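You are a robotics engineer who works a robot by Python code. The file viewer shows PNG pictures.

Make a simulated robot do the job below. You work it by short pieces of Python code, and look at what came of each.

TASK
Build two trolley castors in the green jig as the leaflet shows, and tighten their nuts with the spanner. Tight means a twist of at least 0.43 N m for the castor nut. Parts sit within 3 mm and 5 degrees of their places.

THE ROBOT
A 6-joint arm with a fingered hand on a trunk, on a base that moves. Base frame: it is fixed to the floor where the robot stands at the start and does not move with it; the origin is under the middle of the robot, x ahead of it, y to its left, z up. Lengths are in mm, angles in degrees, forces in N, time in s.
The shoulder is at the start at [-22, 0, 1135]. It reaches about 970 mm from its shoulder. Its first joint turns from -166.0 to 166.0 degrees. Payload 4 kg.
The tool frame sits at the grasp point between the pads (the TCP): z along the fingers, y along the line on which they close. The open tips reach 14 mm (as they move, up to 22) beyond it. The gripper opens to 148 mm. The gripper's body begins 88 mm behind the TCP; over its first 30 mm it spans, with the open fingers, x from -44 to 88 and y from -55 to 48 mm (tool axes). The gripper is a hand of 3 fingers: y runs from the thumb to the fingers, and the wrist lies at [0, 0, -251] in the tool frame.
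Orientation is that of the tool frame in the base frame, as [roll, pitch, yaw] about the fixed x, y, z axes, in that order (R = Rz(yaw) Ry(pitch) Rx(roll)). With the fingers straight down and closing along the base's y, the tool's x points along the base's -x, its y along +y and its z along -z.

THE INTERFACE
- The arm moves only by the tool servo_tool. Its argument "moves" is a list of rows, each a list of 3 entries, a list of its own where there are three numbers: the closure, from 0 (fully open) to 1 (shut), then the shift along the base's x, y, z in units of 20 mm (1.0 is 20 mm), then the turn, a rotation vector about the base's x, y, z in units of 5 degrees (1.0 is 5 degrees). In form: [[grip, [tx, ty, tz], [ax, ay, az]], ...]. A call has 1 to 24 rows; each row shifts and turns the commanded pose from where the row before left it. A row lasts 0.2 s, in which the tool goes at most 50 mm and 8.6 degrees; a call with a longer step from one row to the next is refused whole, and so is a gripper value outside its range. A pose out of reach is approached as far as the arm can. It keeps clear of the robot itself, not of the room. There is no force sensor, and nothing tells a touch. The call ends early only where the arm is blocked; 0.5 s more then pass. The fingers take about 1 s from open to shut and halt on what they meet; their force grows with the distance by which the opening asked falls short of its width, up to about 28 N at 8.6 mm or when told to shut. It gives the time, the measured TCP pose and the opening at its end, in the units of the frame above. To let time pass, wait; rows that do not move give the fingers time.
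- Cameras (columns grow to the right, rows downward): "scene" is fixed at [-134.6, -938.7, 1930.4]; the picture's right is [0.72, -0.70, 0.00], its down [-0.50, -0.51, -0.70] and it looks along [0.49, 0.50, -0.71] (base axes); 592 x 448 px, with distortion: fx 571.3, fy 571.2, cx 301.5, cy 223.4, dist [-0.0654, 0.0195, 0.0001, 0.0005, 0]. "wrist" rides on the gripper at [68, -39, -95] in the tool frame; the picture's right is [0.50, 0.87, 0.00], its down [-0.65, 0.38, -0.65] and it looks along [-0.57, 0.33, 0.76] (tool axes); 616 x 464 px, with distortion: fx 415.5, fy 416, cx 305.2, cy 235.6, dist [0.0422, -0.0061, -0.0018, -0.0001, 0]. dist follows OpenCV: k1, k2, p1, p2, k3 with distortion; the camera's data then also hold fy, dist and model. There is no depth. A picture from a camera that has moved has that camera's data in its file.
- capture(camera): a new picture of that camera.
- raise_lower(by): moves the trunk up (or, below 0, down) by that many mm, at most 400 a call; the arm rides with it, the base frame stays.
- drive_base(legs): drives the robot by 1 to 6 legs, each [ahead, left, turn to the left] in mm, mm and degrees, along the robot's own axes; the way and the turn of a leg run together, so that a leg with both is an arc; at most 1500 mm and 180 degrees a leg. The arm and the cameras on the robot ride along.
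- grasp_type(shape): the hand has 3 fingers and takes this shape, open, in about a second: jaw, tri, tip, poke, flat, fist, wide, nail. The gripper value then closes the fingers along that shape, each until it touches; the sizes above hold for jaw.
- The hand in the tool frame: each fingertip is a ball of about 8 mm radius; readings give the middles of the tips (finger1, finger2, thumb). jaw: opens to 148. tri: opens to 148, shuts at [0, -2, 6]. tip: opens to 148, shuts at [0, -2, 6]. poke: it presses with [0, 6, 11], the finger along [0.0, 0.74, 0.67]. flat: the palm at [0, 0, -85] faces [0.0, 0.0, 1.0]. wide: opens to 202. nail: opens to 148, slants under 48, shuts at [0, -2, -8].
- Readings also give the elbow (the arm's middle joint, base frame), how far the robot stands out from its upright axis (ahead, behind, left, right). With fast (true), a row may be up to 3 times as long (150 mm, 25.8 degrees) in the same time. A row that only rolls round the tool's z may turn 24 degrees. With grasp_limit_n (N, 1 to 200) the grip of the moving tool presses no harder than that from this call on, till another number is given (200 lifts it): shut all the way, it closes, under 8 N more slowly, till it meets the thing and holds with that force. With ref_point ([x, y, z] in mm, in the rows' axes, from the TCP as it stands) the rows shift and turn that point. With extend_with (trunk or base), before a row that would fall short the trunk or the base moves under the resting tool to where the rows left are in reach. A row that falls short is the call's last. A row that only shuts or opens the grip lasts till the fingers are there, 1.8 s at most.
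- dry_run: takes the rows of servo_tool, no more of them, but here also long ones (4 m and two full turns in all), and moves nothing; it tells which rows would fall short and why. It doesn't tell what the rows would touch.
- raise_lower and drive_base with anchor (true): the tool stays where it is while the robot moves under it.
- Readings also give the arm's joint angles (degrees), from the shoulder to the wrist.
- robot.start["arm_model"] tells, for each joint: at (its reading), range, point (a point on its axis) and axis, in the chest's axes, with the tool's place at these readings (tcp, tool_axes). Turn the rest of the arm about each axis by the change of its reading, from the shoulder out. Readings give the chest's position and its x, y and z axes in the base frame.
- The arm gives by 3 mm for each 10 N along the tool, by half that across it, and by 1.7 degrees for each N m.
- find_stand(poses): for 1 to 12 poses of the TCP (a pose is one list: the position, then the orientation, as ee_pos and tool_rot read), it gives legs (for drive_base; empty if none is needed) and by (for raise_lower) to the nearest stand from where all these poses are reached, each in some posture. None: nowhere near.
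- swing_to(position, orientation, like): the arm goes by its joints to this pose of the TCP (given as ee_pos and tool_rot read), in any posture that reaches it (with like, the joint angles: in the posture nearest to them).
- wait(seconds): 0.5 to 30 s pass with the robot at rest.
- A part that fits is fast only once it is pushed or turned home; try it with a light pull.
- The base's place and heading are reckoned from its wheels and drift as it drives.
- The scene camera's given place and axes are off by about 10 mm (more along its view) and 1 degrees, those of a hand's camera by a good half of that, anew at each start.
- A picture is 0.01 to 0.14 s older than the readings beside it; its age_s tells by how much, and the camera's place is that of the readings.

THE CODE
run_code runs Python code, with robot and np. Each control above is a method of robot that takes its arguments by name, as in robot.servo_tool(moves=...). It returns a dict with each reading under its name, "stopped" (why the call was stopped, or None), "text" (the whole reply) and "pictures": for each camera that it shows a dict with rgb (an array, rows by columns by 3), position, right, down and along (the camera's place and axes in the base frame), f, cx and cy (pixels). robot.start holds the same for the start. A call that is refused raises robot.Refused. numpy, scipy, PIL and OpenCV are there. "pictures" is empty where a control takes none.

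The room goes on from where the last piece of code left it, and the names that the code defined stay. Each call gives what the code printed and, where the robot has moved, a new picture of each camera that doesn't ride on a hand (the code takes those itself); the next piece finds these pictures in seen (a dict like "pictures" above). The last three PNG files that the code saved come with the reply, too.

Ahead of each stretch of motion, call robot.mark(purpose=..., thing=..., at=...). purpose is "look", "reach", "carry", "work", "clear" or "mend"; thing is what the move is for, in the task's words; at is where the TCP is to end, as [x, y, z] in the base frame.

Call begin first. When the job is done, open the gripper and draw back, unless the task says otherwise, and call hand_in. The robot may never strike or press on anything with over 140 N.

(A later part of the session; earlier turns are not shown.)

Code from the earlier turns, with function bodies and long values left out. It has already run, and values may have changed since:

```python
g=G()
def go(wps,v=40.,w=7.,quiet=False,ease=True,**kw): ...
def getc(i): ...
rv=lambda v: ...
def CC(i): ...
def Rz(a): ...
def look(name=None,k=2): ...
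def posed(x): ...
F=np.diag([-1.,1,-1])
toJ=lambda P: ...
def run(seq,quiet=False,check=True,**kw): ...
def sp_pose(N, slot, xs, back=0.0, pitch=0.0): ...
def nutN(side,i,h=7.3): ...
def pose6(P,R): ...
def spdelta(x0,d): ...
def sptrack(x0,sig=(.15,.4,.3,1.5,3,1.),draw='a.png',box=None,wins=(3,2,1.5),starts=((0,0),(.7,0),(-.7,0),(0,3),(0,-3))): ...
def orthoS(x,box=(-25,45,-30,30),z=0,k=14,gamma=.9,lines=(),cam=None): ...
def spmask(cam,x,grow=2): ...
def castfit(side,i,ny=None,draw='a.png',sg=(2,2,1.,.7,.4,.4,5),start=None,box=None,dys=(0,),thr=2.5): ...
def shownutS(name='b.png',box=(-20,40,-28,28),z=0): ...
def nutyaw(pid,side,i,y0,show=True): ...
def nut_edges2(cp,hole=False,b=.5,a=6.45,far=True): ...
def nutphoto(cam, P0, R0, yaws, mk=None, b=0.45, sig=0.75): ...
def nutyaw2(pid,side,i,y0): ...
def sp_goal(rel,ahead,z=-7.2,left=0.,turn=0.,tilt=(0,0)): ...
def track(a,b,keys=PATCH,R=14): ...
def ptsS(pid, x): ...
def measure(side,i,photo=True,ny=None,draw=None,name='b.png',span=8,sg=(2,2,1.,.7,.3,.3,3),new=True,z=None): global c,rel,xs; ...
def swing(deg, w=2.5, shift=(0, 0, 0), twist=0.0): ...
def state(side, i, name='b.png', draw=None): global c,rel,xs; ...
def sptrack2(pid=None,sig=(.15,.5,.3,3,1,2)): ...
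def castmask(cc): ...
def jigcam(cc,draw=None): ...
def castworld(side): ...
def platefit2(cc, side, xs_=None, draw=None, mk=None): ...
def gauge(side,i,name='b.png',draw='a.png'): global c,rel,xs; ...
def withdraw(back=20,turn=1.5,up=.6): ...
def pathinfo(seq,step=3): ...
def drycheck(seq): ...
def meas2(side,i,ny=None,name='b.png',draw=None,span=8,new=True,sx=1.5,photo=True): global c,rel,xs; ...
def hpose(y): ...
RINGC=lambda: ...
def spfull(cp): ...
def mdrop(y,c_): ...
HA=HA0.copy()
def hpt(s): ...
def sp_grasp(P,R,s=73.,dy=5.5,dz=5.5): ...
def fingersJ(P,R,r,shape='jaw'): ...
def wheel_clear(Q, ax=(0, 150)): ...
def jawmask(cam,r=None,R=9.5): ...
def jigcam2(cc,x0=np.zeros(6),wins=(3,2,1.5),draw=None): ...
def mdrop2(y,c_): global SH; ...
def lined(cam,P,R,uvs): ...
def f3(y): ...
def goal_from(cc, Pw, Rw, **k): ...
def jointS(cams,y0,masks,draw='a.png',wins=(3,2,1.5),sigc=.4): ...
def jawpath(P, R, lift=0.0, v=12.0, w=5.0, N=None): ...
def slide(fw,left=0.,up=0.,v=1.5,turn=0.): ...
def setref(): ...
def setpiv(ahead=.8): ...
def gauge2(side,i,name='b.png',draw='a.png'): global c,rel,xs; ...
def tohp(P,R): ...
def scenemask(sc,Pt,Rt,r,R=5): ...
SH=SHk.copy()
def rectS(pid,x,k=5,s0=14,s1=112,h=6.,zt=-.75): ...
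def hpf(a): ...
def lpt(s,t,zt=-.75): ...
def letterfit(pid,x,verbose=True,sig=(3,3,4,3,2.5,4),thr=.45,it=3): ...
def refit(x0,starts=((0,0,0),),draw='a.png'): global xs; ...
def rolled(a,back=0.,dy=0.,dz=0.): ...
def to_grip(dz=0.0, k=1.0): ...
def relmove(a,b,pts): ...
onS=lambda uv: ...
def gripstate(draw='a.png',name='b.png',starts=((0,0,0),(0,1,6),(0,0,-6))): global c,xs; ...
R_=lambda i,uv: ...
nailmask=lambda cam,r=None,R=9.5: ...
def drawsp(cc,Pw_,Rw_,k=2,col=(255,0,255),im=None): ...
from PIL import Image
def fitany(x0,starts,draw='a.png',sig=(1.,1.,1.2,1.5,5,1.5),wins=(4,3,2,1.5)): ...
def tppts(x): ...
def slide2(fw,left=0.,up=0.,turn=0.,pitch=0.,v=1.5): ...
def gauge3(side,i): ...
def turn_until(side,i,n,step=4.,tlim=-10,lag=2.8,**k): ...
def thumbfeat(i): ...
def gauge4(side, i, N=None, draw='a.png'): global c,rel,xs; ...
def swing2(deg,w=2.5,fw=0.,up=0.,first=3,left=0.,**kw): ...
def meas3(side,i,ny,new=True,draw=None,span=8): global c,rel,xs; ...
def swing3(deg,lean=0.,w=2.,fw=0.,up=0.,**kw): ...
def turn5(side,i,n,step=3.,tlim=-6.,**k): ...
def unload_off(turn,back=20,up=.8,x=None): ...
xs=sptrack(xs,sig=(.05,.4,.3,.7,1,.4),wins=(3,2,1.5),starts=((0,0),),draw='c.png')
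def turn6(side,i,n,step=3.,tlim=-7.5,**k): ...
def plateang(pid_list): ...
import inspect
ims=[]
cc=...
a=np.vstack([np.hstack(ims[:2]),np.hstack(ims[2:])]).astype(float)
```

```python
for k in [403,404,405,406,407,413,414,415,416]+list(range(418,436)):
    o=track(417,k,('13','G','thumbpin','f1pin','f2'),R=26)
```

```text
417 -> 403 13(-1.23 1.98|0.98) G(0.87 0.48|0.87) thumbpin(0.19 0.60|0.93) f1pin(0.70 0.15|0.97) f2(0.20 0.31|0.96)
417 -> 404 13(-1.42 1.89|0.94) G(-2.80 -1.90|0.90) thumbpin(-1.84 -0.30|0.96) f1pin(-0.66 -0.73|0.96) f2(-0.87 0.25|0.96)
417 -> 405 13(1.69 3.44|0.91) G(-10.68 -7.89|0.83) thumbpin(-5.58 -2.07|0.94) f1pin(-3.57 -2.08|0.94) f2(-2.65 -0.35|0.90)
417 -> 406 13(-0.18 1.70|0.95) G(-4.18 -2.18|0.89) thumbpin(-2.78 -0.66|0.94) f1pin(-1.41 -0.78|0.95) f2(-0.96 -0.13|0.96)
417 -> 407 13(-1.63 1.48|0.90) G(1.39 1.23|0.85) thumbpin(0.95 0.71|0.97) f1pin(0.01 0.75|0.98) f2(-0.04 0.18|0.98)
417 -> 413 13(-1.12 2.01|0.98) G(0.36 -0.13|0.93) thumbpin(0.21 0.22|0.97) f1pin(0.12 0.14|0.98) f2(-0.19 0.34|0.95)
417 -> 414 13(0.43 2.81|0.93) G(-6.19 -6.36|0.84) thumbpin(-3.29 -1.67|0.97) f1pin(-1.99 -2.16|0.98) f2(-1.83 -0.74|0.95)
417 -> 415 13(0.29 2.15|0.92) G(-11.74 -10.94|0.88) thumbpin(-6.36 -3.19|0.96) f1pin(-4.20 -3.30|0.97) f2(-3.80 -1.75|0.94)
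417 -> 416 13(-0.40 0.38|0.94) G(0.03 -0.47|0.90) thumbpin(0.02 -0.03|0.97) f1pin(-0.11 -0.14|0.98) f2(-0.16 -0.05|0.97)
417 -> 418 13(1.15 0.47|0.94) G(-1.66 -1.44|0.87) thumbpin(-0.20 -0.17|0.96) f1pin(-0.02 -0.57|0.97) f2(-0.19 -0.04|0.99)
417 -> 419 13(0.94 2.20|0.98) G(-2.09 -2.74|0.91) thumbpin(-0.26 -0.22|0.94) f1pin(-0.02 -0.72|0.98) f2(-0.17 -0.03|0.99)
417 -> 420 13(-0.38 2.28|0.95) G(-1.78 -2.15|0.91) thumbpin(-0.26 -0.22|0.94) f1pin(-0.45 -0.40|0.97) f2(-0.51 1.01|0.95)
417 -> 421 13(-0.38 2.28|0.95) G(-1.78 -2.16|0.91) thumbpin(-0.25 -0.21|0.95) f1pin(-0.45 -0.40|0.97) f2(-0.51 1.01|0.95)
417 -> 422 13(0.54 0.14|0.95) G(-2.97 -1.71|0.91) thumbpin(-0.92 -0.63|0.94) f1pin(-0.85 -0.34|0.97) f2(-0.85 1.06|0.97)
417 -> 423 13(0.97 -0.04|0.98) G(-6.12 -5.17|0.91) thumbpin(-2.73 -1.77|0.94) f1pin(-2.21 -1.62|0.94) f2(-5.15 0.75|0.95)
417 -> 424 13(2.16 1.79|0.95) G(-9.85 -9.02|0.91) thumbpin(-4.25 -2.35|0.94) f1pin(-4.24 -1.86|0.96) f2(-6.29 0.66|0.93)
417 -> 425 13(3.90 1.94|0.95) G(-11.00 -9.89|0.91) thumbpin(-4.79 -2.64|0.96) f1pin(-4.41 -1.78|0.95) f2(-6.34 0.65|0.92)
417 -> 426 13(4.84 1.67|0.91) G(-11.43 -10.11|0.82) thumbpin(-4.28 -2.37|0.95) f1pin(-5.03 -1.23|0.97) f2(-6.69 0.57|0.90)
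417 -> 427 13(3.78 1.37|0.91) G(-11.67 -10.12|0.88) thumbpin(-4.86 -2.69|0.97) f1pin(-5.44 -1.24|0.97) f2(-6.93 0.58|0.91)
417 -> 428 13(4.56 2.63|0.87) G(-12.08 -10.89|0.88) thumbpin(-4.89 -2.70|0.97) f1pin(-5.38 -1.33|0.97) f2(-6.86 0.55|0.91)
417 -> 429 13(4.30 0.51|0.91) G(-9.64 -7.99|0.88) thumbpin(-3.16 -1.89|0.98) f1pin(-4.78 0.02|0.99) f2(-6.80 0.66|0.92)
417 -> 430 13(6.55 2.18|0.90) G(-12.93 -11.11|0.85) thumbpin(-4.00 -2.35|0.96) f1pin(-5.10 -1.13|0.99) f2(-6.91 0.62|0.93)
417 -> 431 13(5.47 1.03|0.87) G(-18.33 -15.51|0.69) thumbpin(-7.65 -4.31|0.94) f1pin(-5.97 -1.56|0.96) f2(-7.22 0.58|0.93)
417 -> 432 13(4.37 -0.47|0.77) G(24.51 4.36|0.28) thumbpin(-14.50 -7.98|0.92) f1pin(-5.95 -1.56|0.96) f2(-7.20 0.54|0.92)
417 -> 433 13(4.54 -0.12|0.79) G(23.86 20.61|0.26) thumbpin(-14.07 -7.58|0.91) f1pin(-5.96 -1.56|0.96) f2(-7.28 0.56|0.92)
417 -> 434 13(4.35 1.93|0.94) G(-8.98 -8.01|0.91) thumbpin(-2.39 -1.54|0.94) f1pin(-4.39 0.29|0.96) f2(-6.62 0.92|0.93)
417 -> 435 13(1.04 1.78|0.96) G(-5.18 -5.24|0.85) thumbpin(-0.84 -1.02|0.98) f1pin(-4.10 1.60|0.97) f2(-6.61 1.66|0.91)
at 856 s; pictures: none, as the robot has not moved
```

```python
for k in (417,420,421,422,423,424,426,428,430,431,432,433,434,435):
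    cc=getc(k);Rh=cc['R']@F;Rc=cc['cmdR']@F
    print(k,'hand y tilt %.1f (cmd %.1f) x tilt %.1f (cmd %.1f)'%tuple(np.degrees(np.arcsin([Rh[2,1],Rc[2,1],Rh[2,0],Rc[2,0]]))),'zJ',toJ(cc['P']).round(1),toJ(cc['cmdP']).round(1))
Ps,Rs=posed(xs);cc=getc(435);Rw=cc['R']@F@Rs;print('spanner world tilt x,y',np.degrees(np.arcsin(Rw[2,:2])),toJ(cc['P']+cc['R']@F@Ps),F,HA,SH)
```

```text
417 hand y tilt -10.9 (cmd -11.1) x tilt -7.0 (cmd -6.9) zJ [ 40.8 221.2  67.5] [ 41.5 219.9  68.3]
420 hand y tilt -12.1 (cmd -12.0) x tilt -6.7 (cmd -6.5) zJ [ 48.7 204.2  60. ] [ 52.  204.   62.2]
421 hand y tilt -12.1 (cmd -12.0) x tilt -6.7 (cmd -6.5) zJ [ 48.7 204.2  60. ] [ 52.  204.   62.2]
422 hand y tilt -14.3 (cmd -14.5) x tilt -6.2 (cmd -6.4) zJ [ 54.1 203.8  62.2] [ 55.5 205.   62.4]
423 hand y tilt -14.8 (cmd -14.5) x tilt -6.2 (cmd -6.4) zJ [ 56.8 203.9  59.6] [ 59.2 205.8  62.4]
424 hand y tilt -14.4 (cmd -14.5) x tilt -6.2 (cmd -6.4) zJ [ 59.1 205.6  59.8] [ 63.  206.4  62.4]
426 hand y tilt -14.5 (cmd -14.5) x tilt -6.1 (cmd -6.4) zJ [ 66.6 206.8  61.1] [ 70.6 207.1  62.4]
428 hand y tilt -14.5 (cmd -14.5) x tilt -6.4 (cmd -6.4) zJ [ 72.8 205.4  60.7] [ 78.2 206.9  62.4]
430 hand y tilt -14.5 (cmd -14.5) x tilt -6.2 (cmd -6.4) zJ [ 80.1 204.4  61. ] [ 85.8 206.   62.4]
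431 hand y tilt -14.6 (cmd -14.5) x tilt -6.4 (cmd -6.4) zJ [ 83.7 206.6  61.5] [ 89.6 205.2  62.4]
432 hand y tilt -16.1 (cmd -15.9) x tilt -6.0 (cmd -6.3) zJ [ 86.2 204.2  60. ] [ 92.5 204.5  62.1]
433 hand y tilt -16.2 (cmd -15.9) x tilt -6.0 (cmd -6.3) zJ [ 87.1 203.4  61.2] [ 92.5 204.5  62.1]
434 hand y tilt -16.0 (cmd -15.9) x tilt -6.1 (cmd -6.3) zJ [ 82.5 205.2  61.1] [ 85.7 206.   61.1]
435 hand y tilt -15.8 (cmd -15.9) x tilt -5.9 (cmd -6.3) zJ [ 80.4 205.8  59.3] [ 82.6 206.5  60.8]
spanner world tilt x,y [-6.92 -3.9 ] [ 71.59 135.56  60.05] [[-1.  0.  0.]
 [ 0.  1.  0.]
 [ 0.  0. -1.]] [[ 0.96  0.27  0.  ]
 [-0.27  0.96 -0.  ]
 [-0.    0.    1.  ]] [  6.66  -3.6   -1.22  14.59  -1.91 -15.9    8.73   7.99   7.37   7.08
   6.55   6.25   6.27  -2.92   2.11   2.09]
at 856 s; pictures: none, as the robot has not moved
```

```python
robot.mark(purpose='mend',thing='hold on the spanner',at=[float(v) for v in g.piv+Rz(-6.5)@(g.P-g.piv)])
r=swing3(6.5)
gauge5('L',1);print(g.last['width'],g.last['fingertips'])
Ps,Rs=posed(xs);print(xs,Ps+Rs@hpt(72))
```

```text
436 sw 31 az 281.2 lag nut 4.8 read 7.0 | thumb -5.4 -3.0 | grip shift -1.29 -1.64 -0.13 yaw 4.95 roll -0.0 pitch -0.4 | nut in jaw 1.5 0.5 -6.3 | castor yaw -1.3 fwd 3.2 bend -3.1 ['13', 'G'] f1 [-6.1 -1.5] f2 [-7.4  0.7]
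8.2 [[6.5, 3.3, -9.6], [-6.3, 2.9, -10.9], [0.4, -20.6, -4.6]]
[69.26 -0.17  7.2  22.89  9.51 -0.79] [ -3.04 -10.59   1.49]
at 857 s; pictures: scene, a.png, b.png
```

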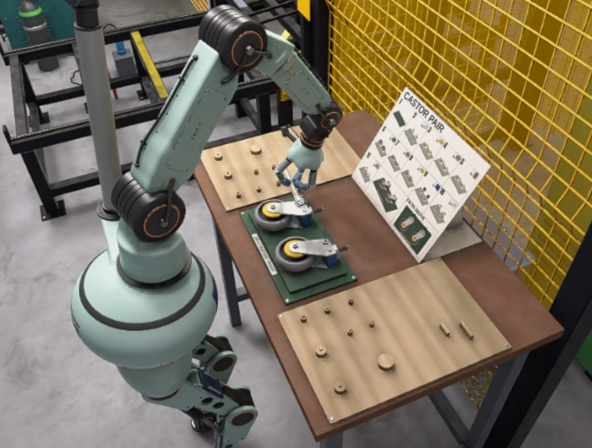

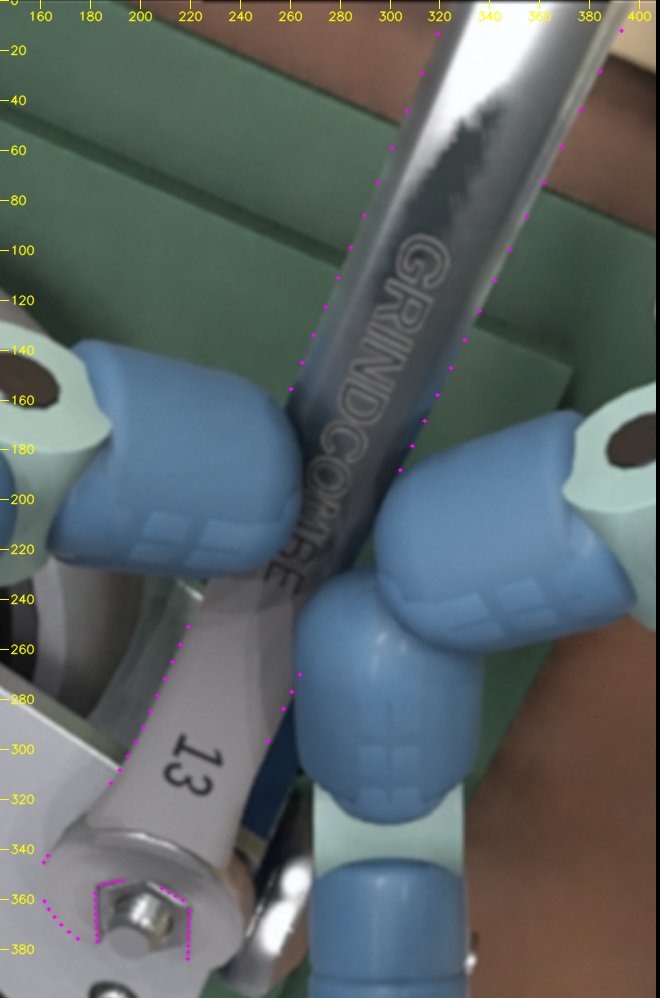

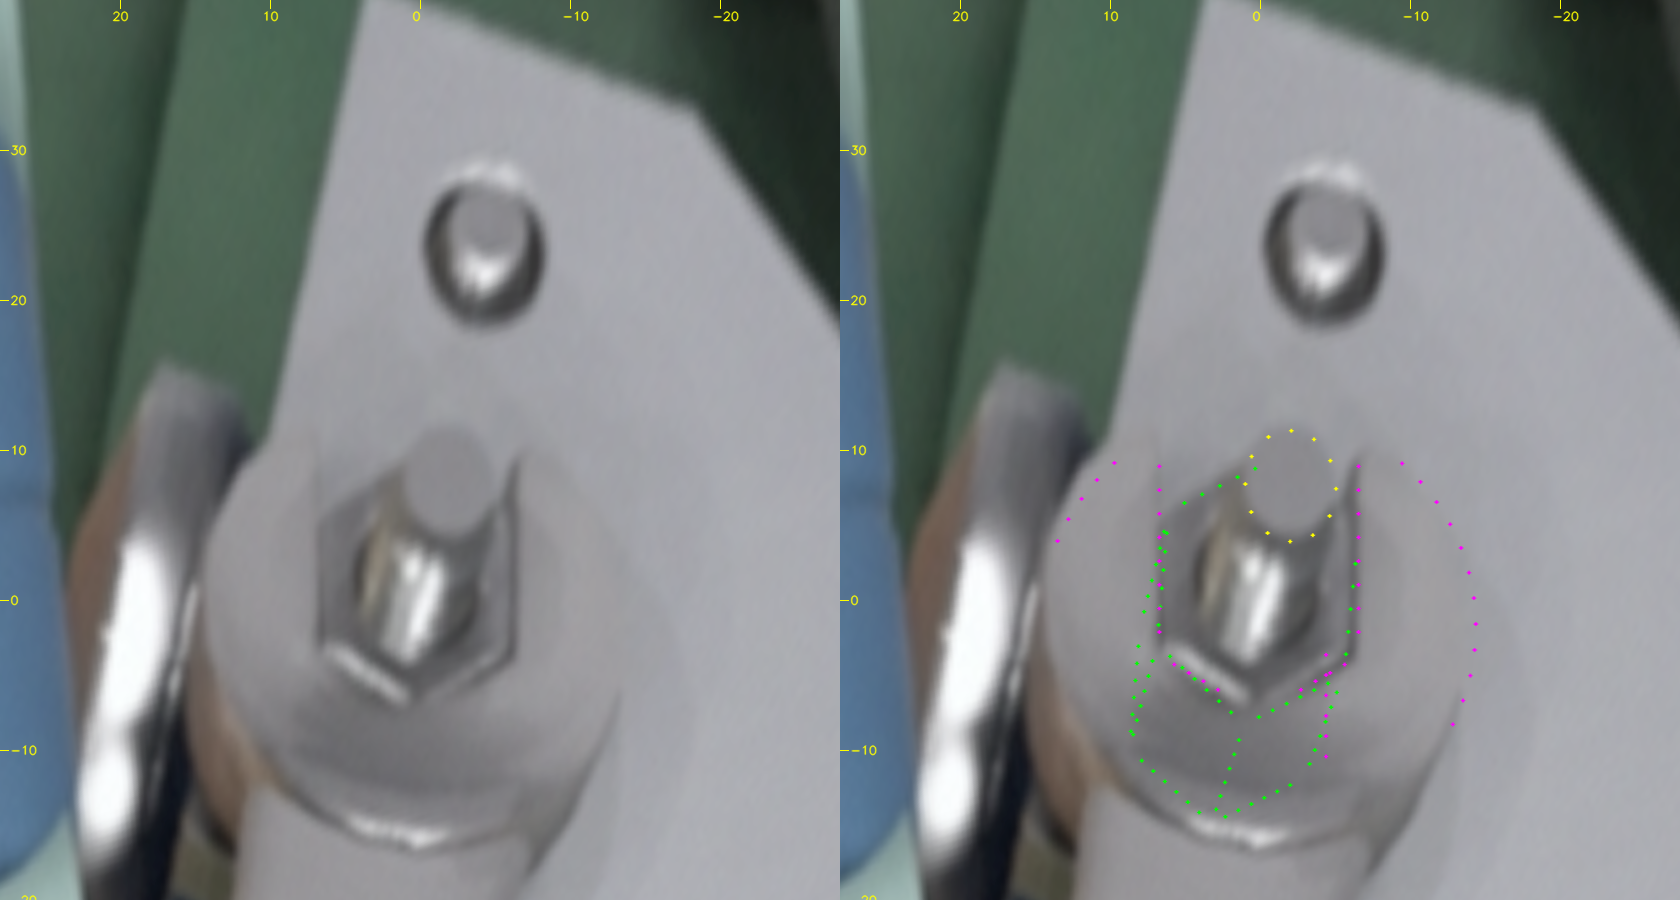

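```python
def swing4(deg,lean,up=0.,n1=2,n2=5,yc=-6.5,zc=-2.3):
    Ps,Rs=posed(xs);Rh=g.R@F;Hh=Rs@HA;C=g.P+Rh@(Ps+Rs@hpt(72)+Hh@[0,yc-1.,zc]);ax=(Rh@Hh)[:,0];seq=[]
    for k in range(1,n1+n2+1):
        a=min(1,k/max(n1,1));b=max(0,k-n1)/max(n2,1);L=rv(-lean*b*ax);Q=Rz(-deg*a)
        seq.append((g.piv+Q@(C+L@(g.P-C)+[0,0,up*b]-g.piv),Q@L@g.R,g.grip))
    g.swung+=deg;return run(seq,quiet=True)
r=swing4(1.3,7.)
gauge5('L',1);print(g.last['width'],g.last['fingertips'])
Ps,Rs=posed(xs);print(xs,Ps+Rs@hpt(72))
```

```text
437 sw 32 az 278.9 lag nut 2.4 read 3.9 | thumb -8.7 -4.9 | grip shift -0.76 -2.59 0.04 yaw 4.28 roll 3.5 pitch -0.6 | nut in jaw -0.5 0.8 -4.7 | castor yaw -0.1 fwd 4.3 bend -3.1 ['13', 'G'] f1 [-6.2 -1.4] f2 [-7.4  0.7]
8.5 [[6.5, 3.3, -9.6], [-6.3, 2.9, -10.9], [-0.3, -20.8, -4.9]]
[69.96 -2.25  7.53 22.24 13.04 -0.67] [ -2.47 -11.54   1.51]
at 859 s; pictures: scene, a.png, b.png
```

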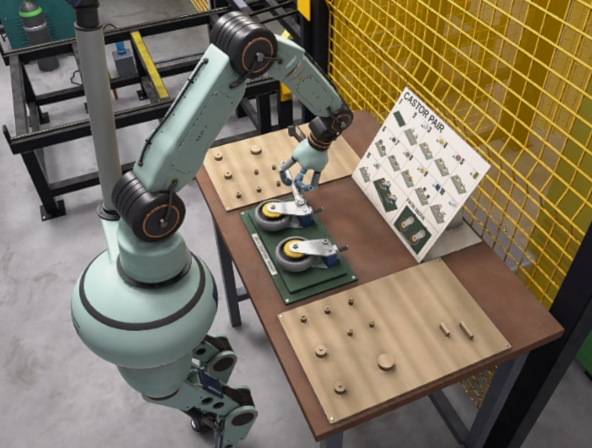

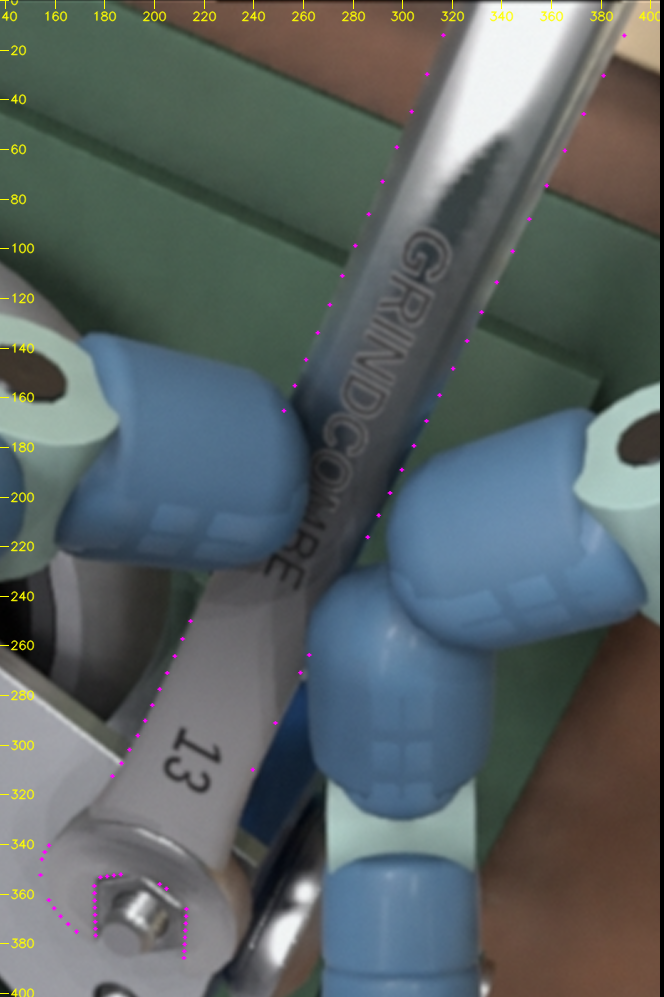

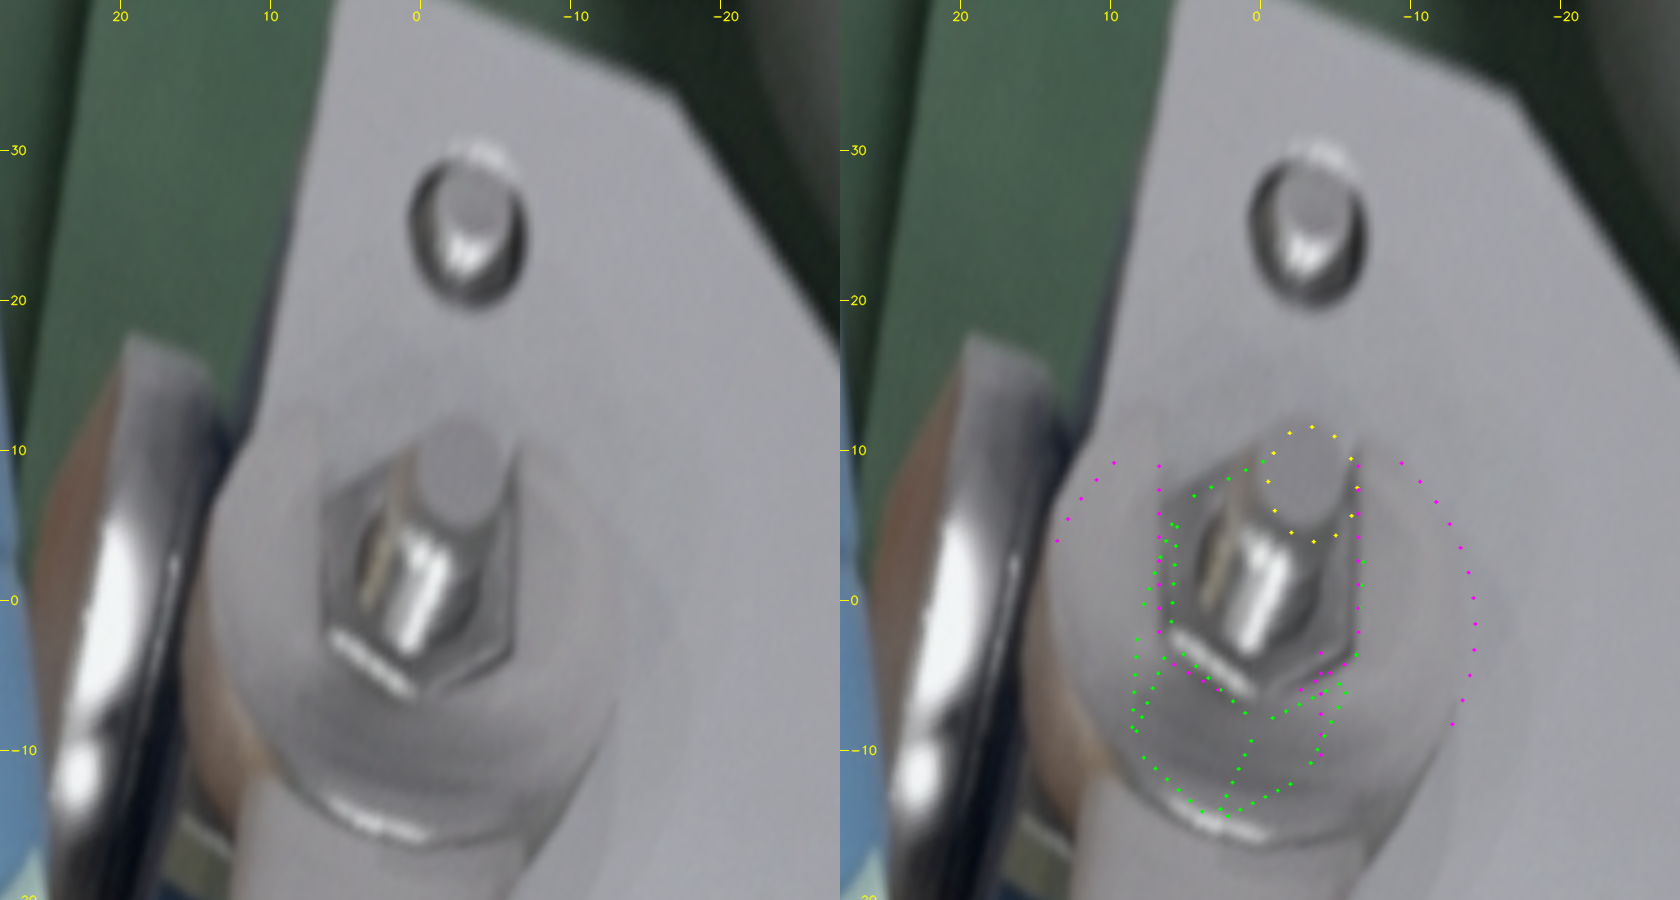

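```python
r=swing3(-5.5,up=-.5)
gauge5('L',1);print(g.last['width'],g.last['fingertips'])
Ps,Rs=posed(xs);print(xs,Ps+Rs@hpt(72))
```

```text
438 sw 27 az 281.0 lag nut 0.2 read 1.1 | thumb -3.2 -2.1 | grip shift -0.28 -1.01 0.52 yaw 1.26 roll 4.1 pitch -0.4 | nut in jaw 2.5 0.5 -7.0 | castor yaw -0.1 fwd 0.7 bend -3.4 ['13', 'G'] f1 [-4.8 -0.3] f2 [-3.8  1.1]
8.0 [[7.1, 3.9, -9.2], [-6.3, 4.0, -10.3], [0.2, -19.2, -5.2]]
[70.84 -4.58  7.38 19.22 13.68 -0.6 ] [ -2.04 -10.1    2.24]
at 860 s; pictures: scene, a.png, b.png
```

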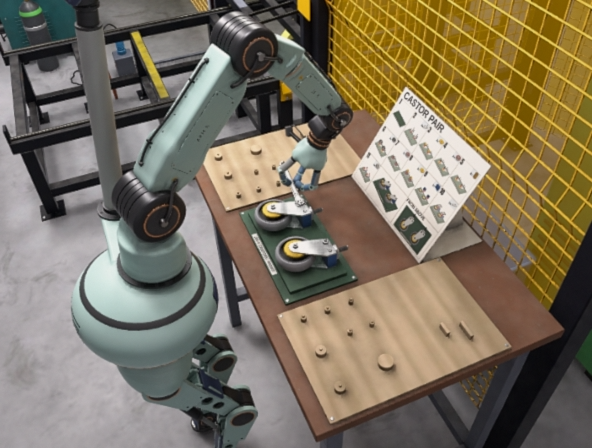

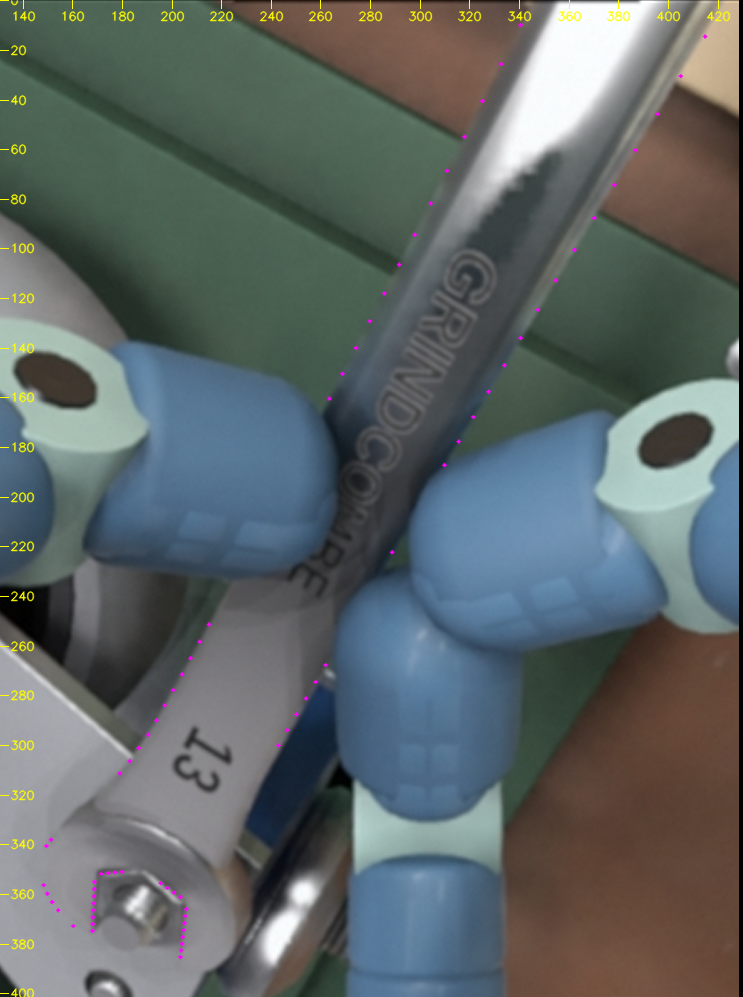

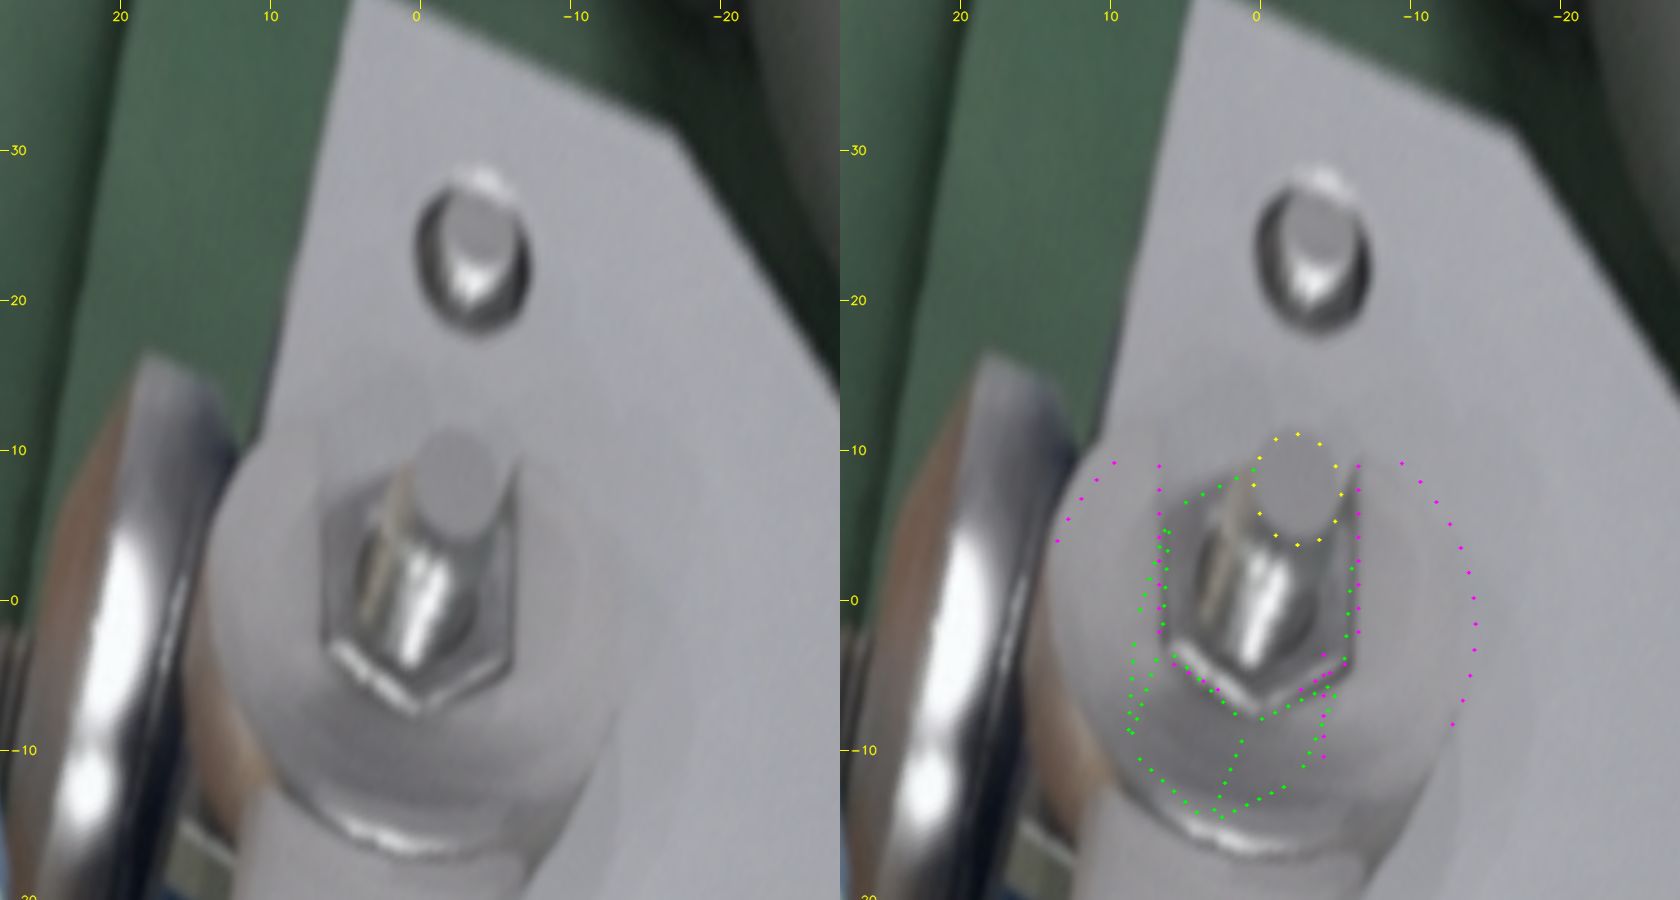

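```python
r=swing3(-2.2)
gauge5('L',1);print(g.last['width'],g.last['fingertips'])
Ps,Rs=posed(xs);print(xs,Ps+Rs@hpt(72))
```

```text
439 sw 25 az 282.0 lag nut -0.7 read -0.1 | thumb -0.8 -1.0 | grip shift -0.15 -0.30 0.78 yaw -0.34 roll 4.3 pitch -0.2 | nut in jaw 3.4 0.3 -7.8 | castor yaw -0.9 fwd -0.4 bend -3.6 ['13', 'G'] f1 [-2.6  1.4] f2 [-2.4  1.8]
8.0 [[5.6, 3.9, -9.5], [-6.3, 4.0, -10.3], [0.2, -19.2, -5.2]]
[71.1  -5.88  7.   17.64 13.77 -0.39] [-1.95 -9.47  2.61]
at 860 s; pictures: scene, a.png, b.png
```

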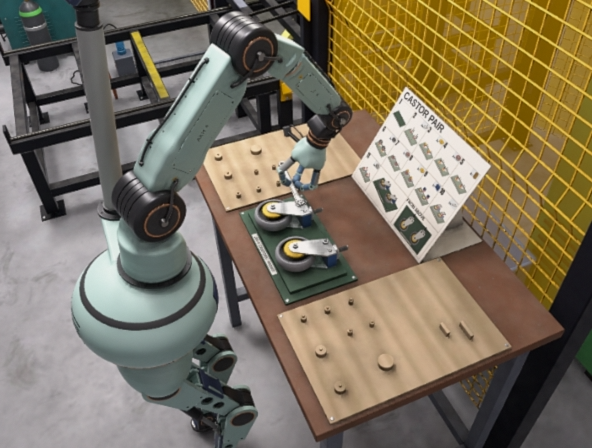

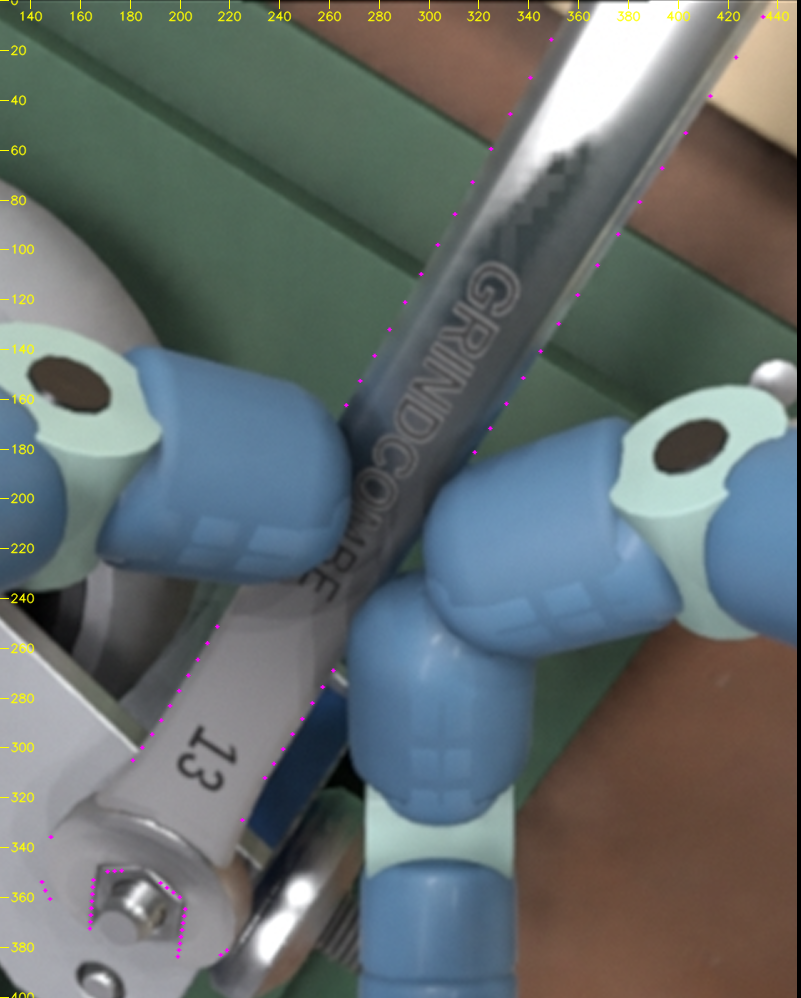

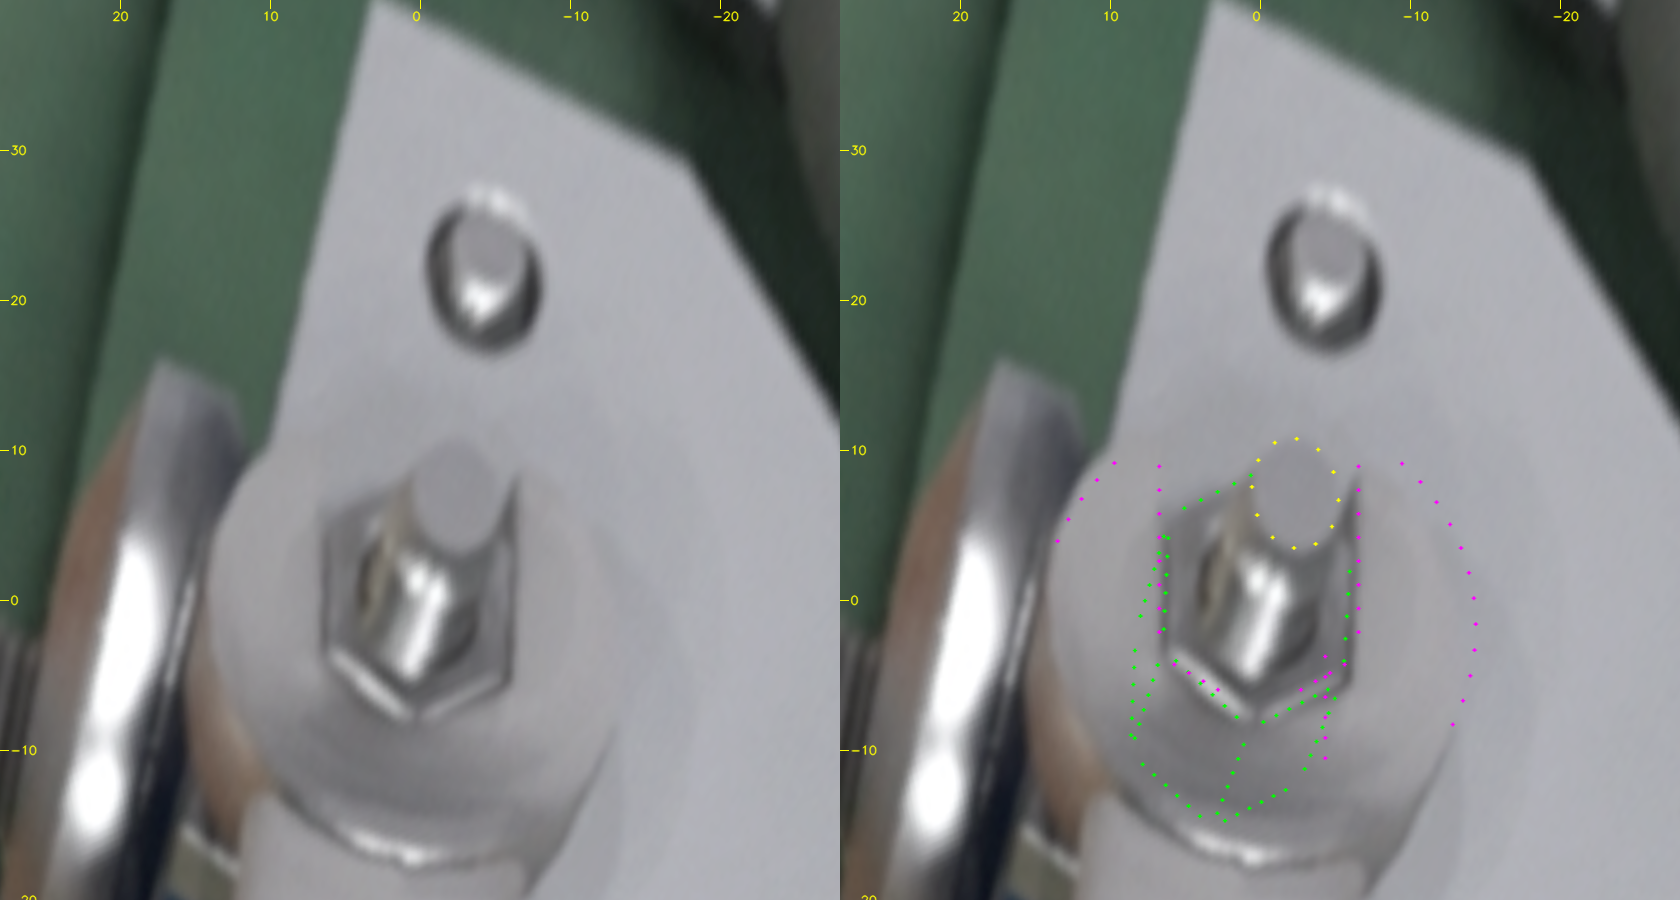

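```python
Ps,Rs=posed(xs);d=(g.R@F@Rs)[:,0].copy();d[2]=0;d/=np.linalg.norm(d)
Q=Rz(-.4);P1=g.piv+Q@(g.P-g.piv);R1=Q@g.R
robot.mark(purpose='clear',thing='spanner off the nut',at=[float(v) for v in P1-19*d])
r=go([(P1-1.5*d+[0,0,.4],R1,1.),(P1-19*d+[0,0,1.3],R1,1.)],v=3.5,w=1.5,quiet=True)
gauge5('L',1);print(g.last['width'],g.last['fingertips'])
Ps,Rs=posed(xs);print(xs,Ps+Rs@hpt(72))
```

```text
440 sw 25 az 280.5 lag nut 0.2 read 1.2 | thumb 0.5 0.2 | grip shift -0.21 0.28 0.39 yaw -1.16 roll 3.2 pitch 0.4 | nut in jaw 20.0 2.9 -4.0 | castor yaw -0.1 fwd 2.5 bend -3.2 ['13', 'G'] f1 [-1.   2.1] f2 [-1.1  1.7]
8.0 [[7.4, 4.8, -8.5], [-5.9, 5.5, -9.6], [-0.1, -18.0, -6.2]]
[71.11 -6.08  5.81 16.86 12.67  0.08] [-2.02 -8.85  2.3 ]
at 862 s; pictures: scene, a.png, b.png
```

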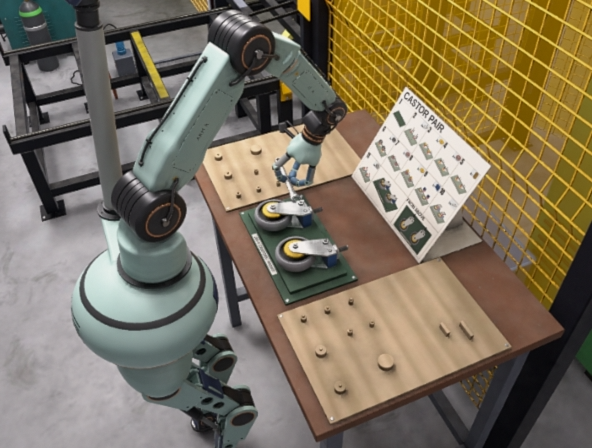

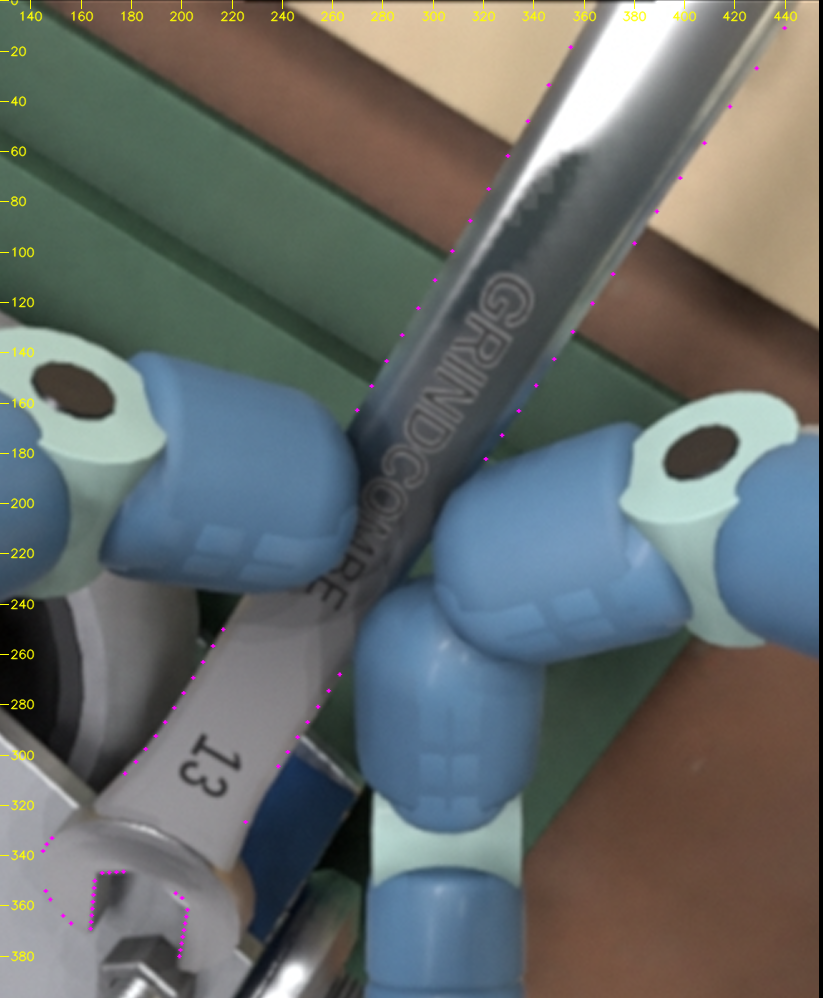

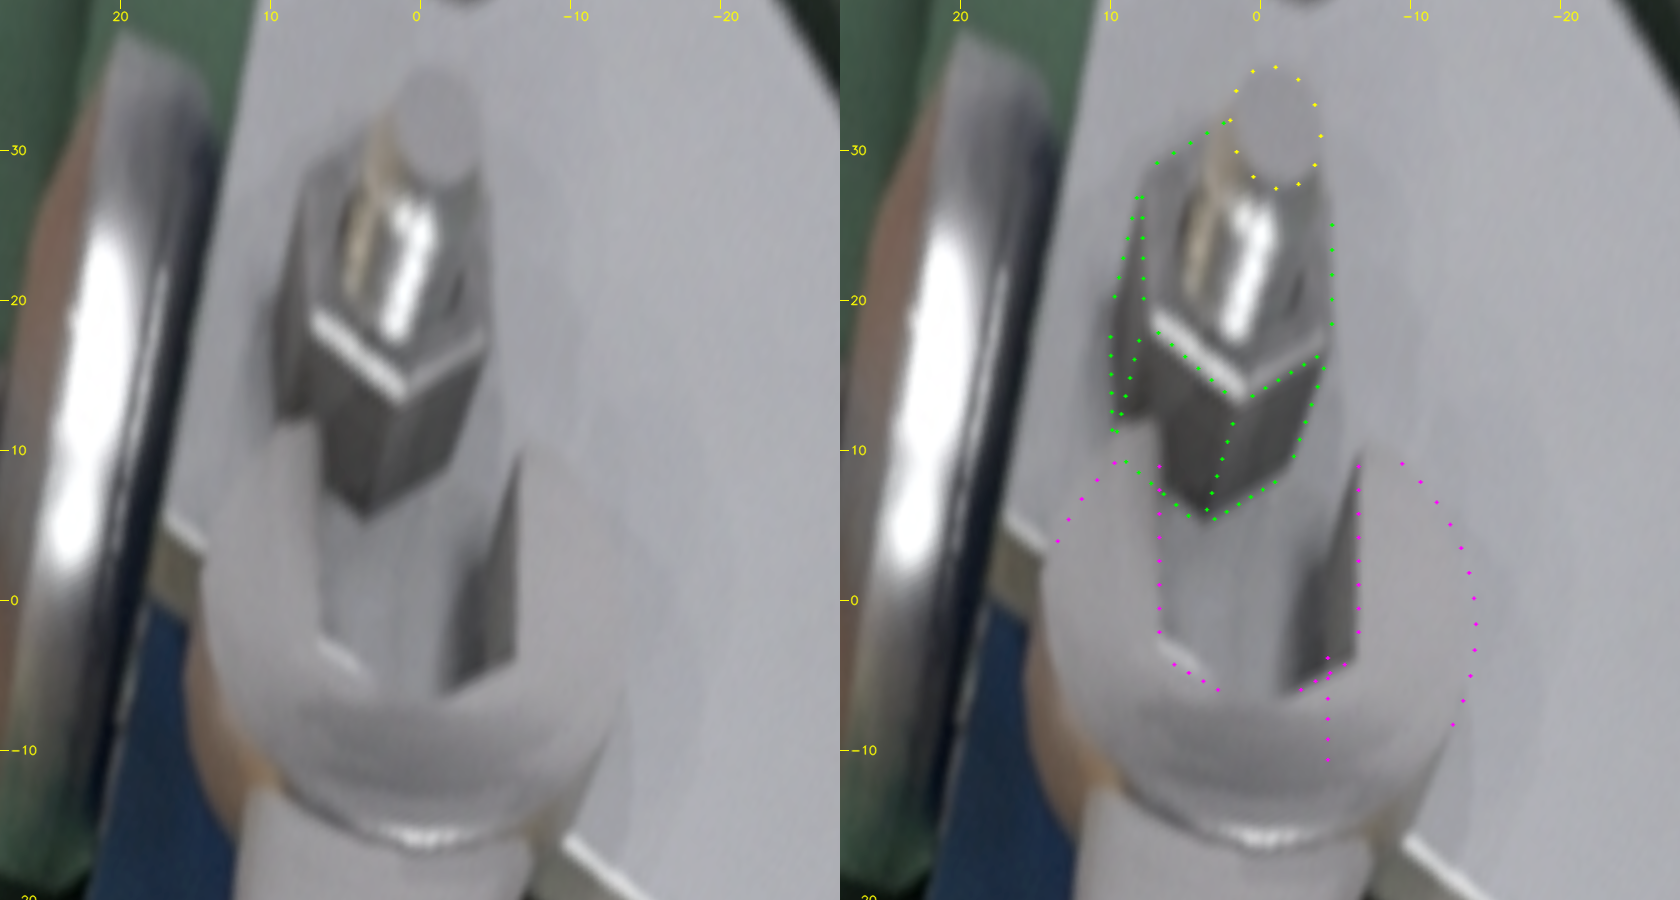

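```python
Image.fromarray(getc(440)['rgb']).resize((1232,928),Image.BICUBIC).save('a.png')
s=seen['scene']['rgb'];Image.fromarray(s[70:320,220:500]).resize((1400,1250),Image.BICUBIC).save('b.png')
```

```text
at 862 s; pictures: a.png, b.png
```

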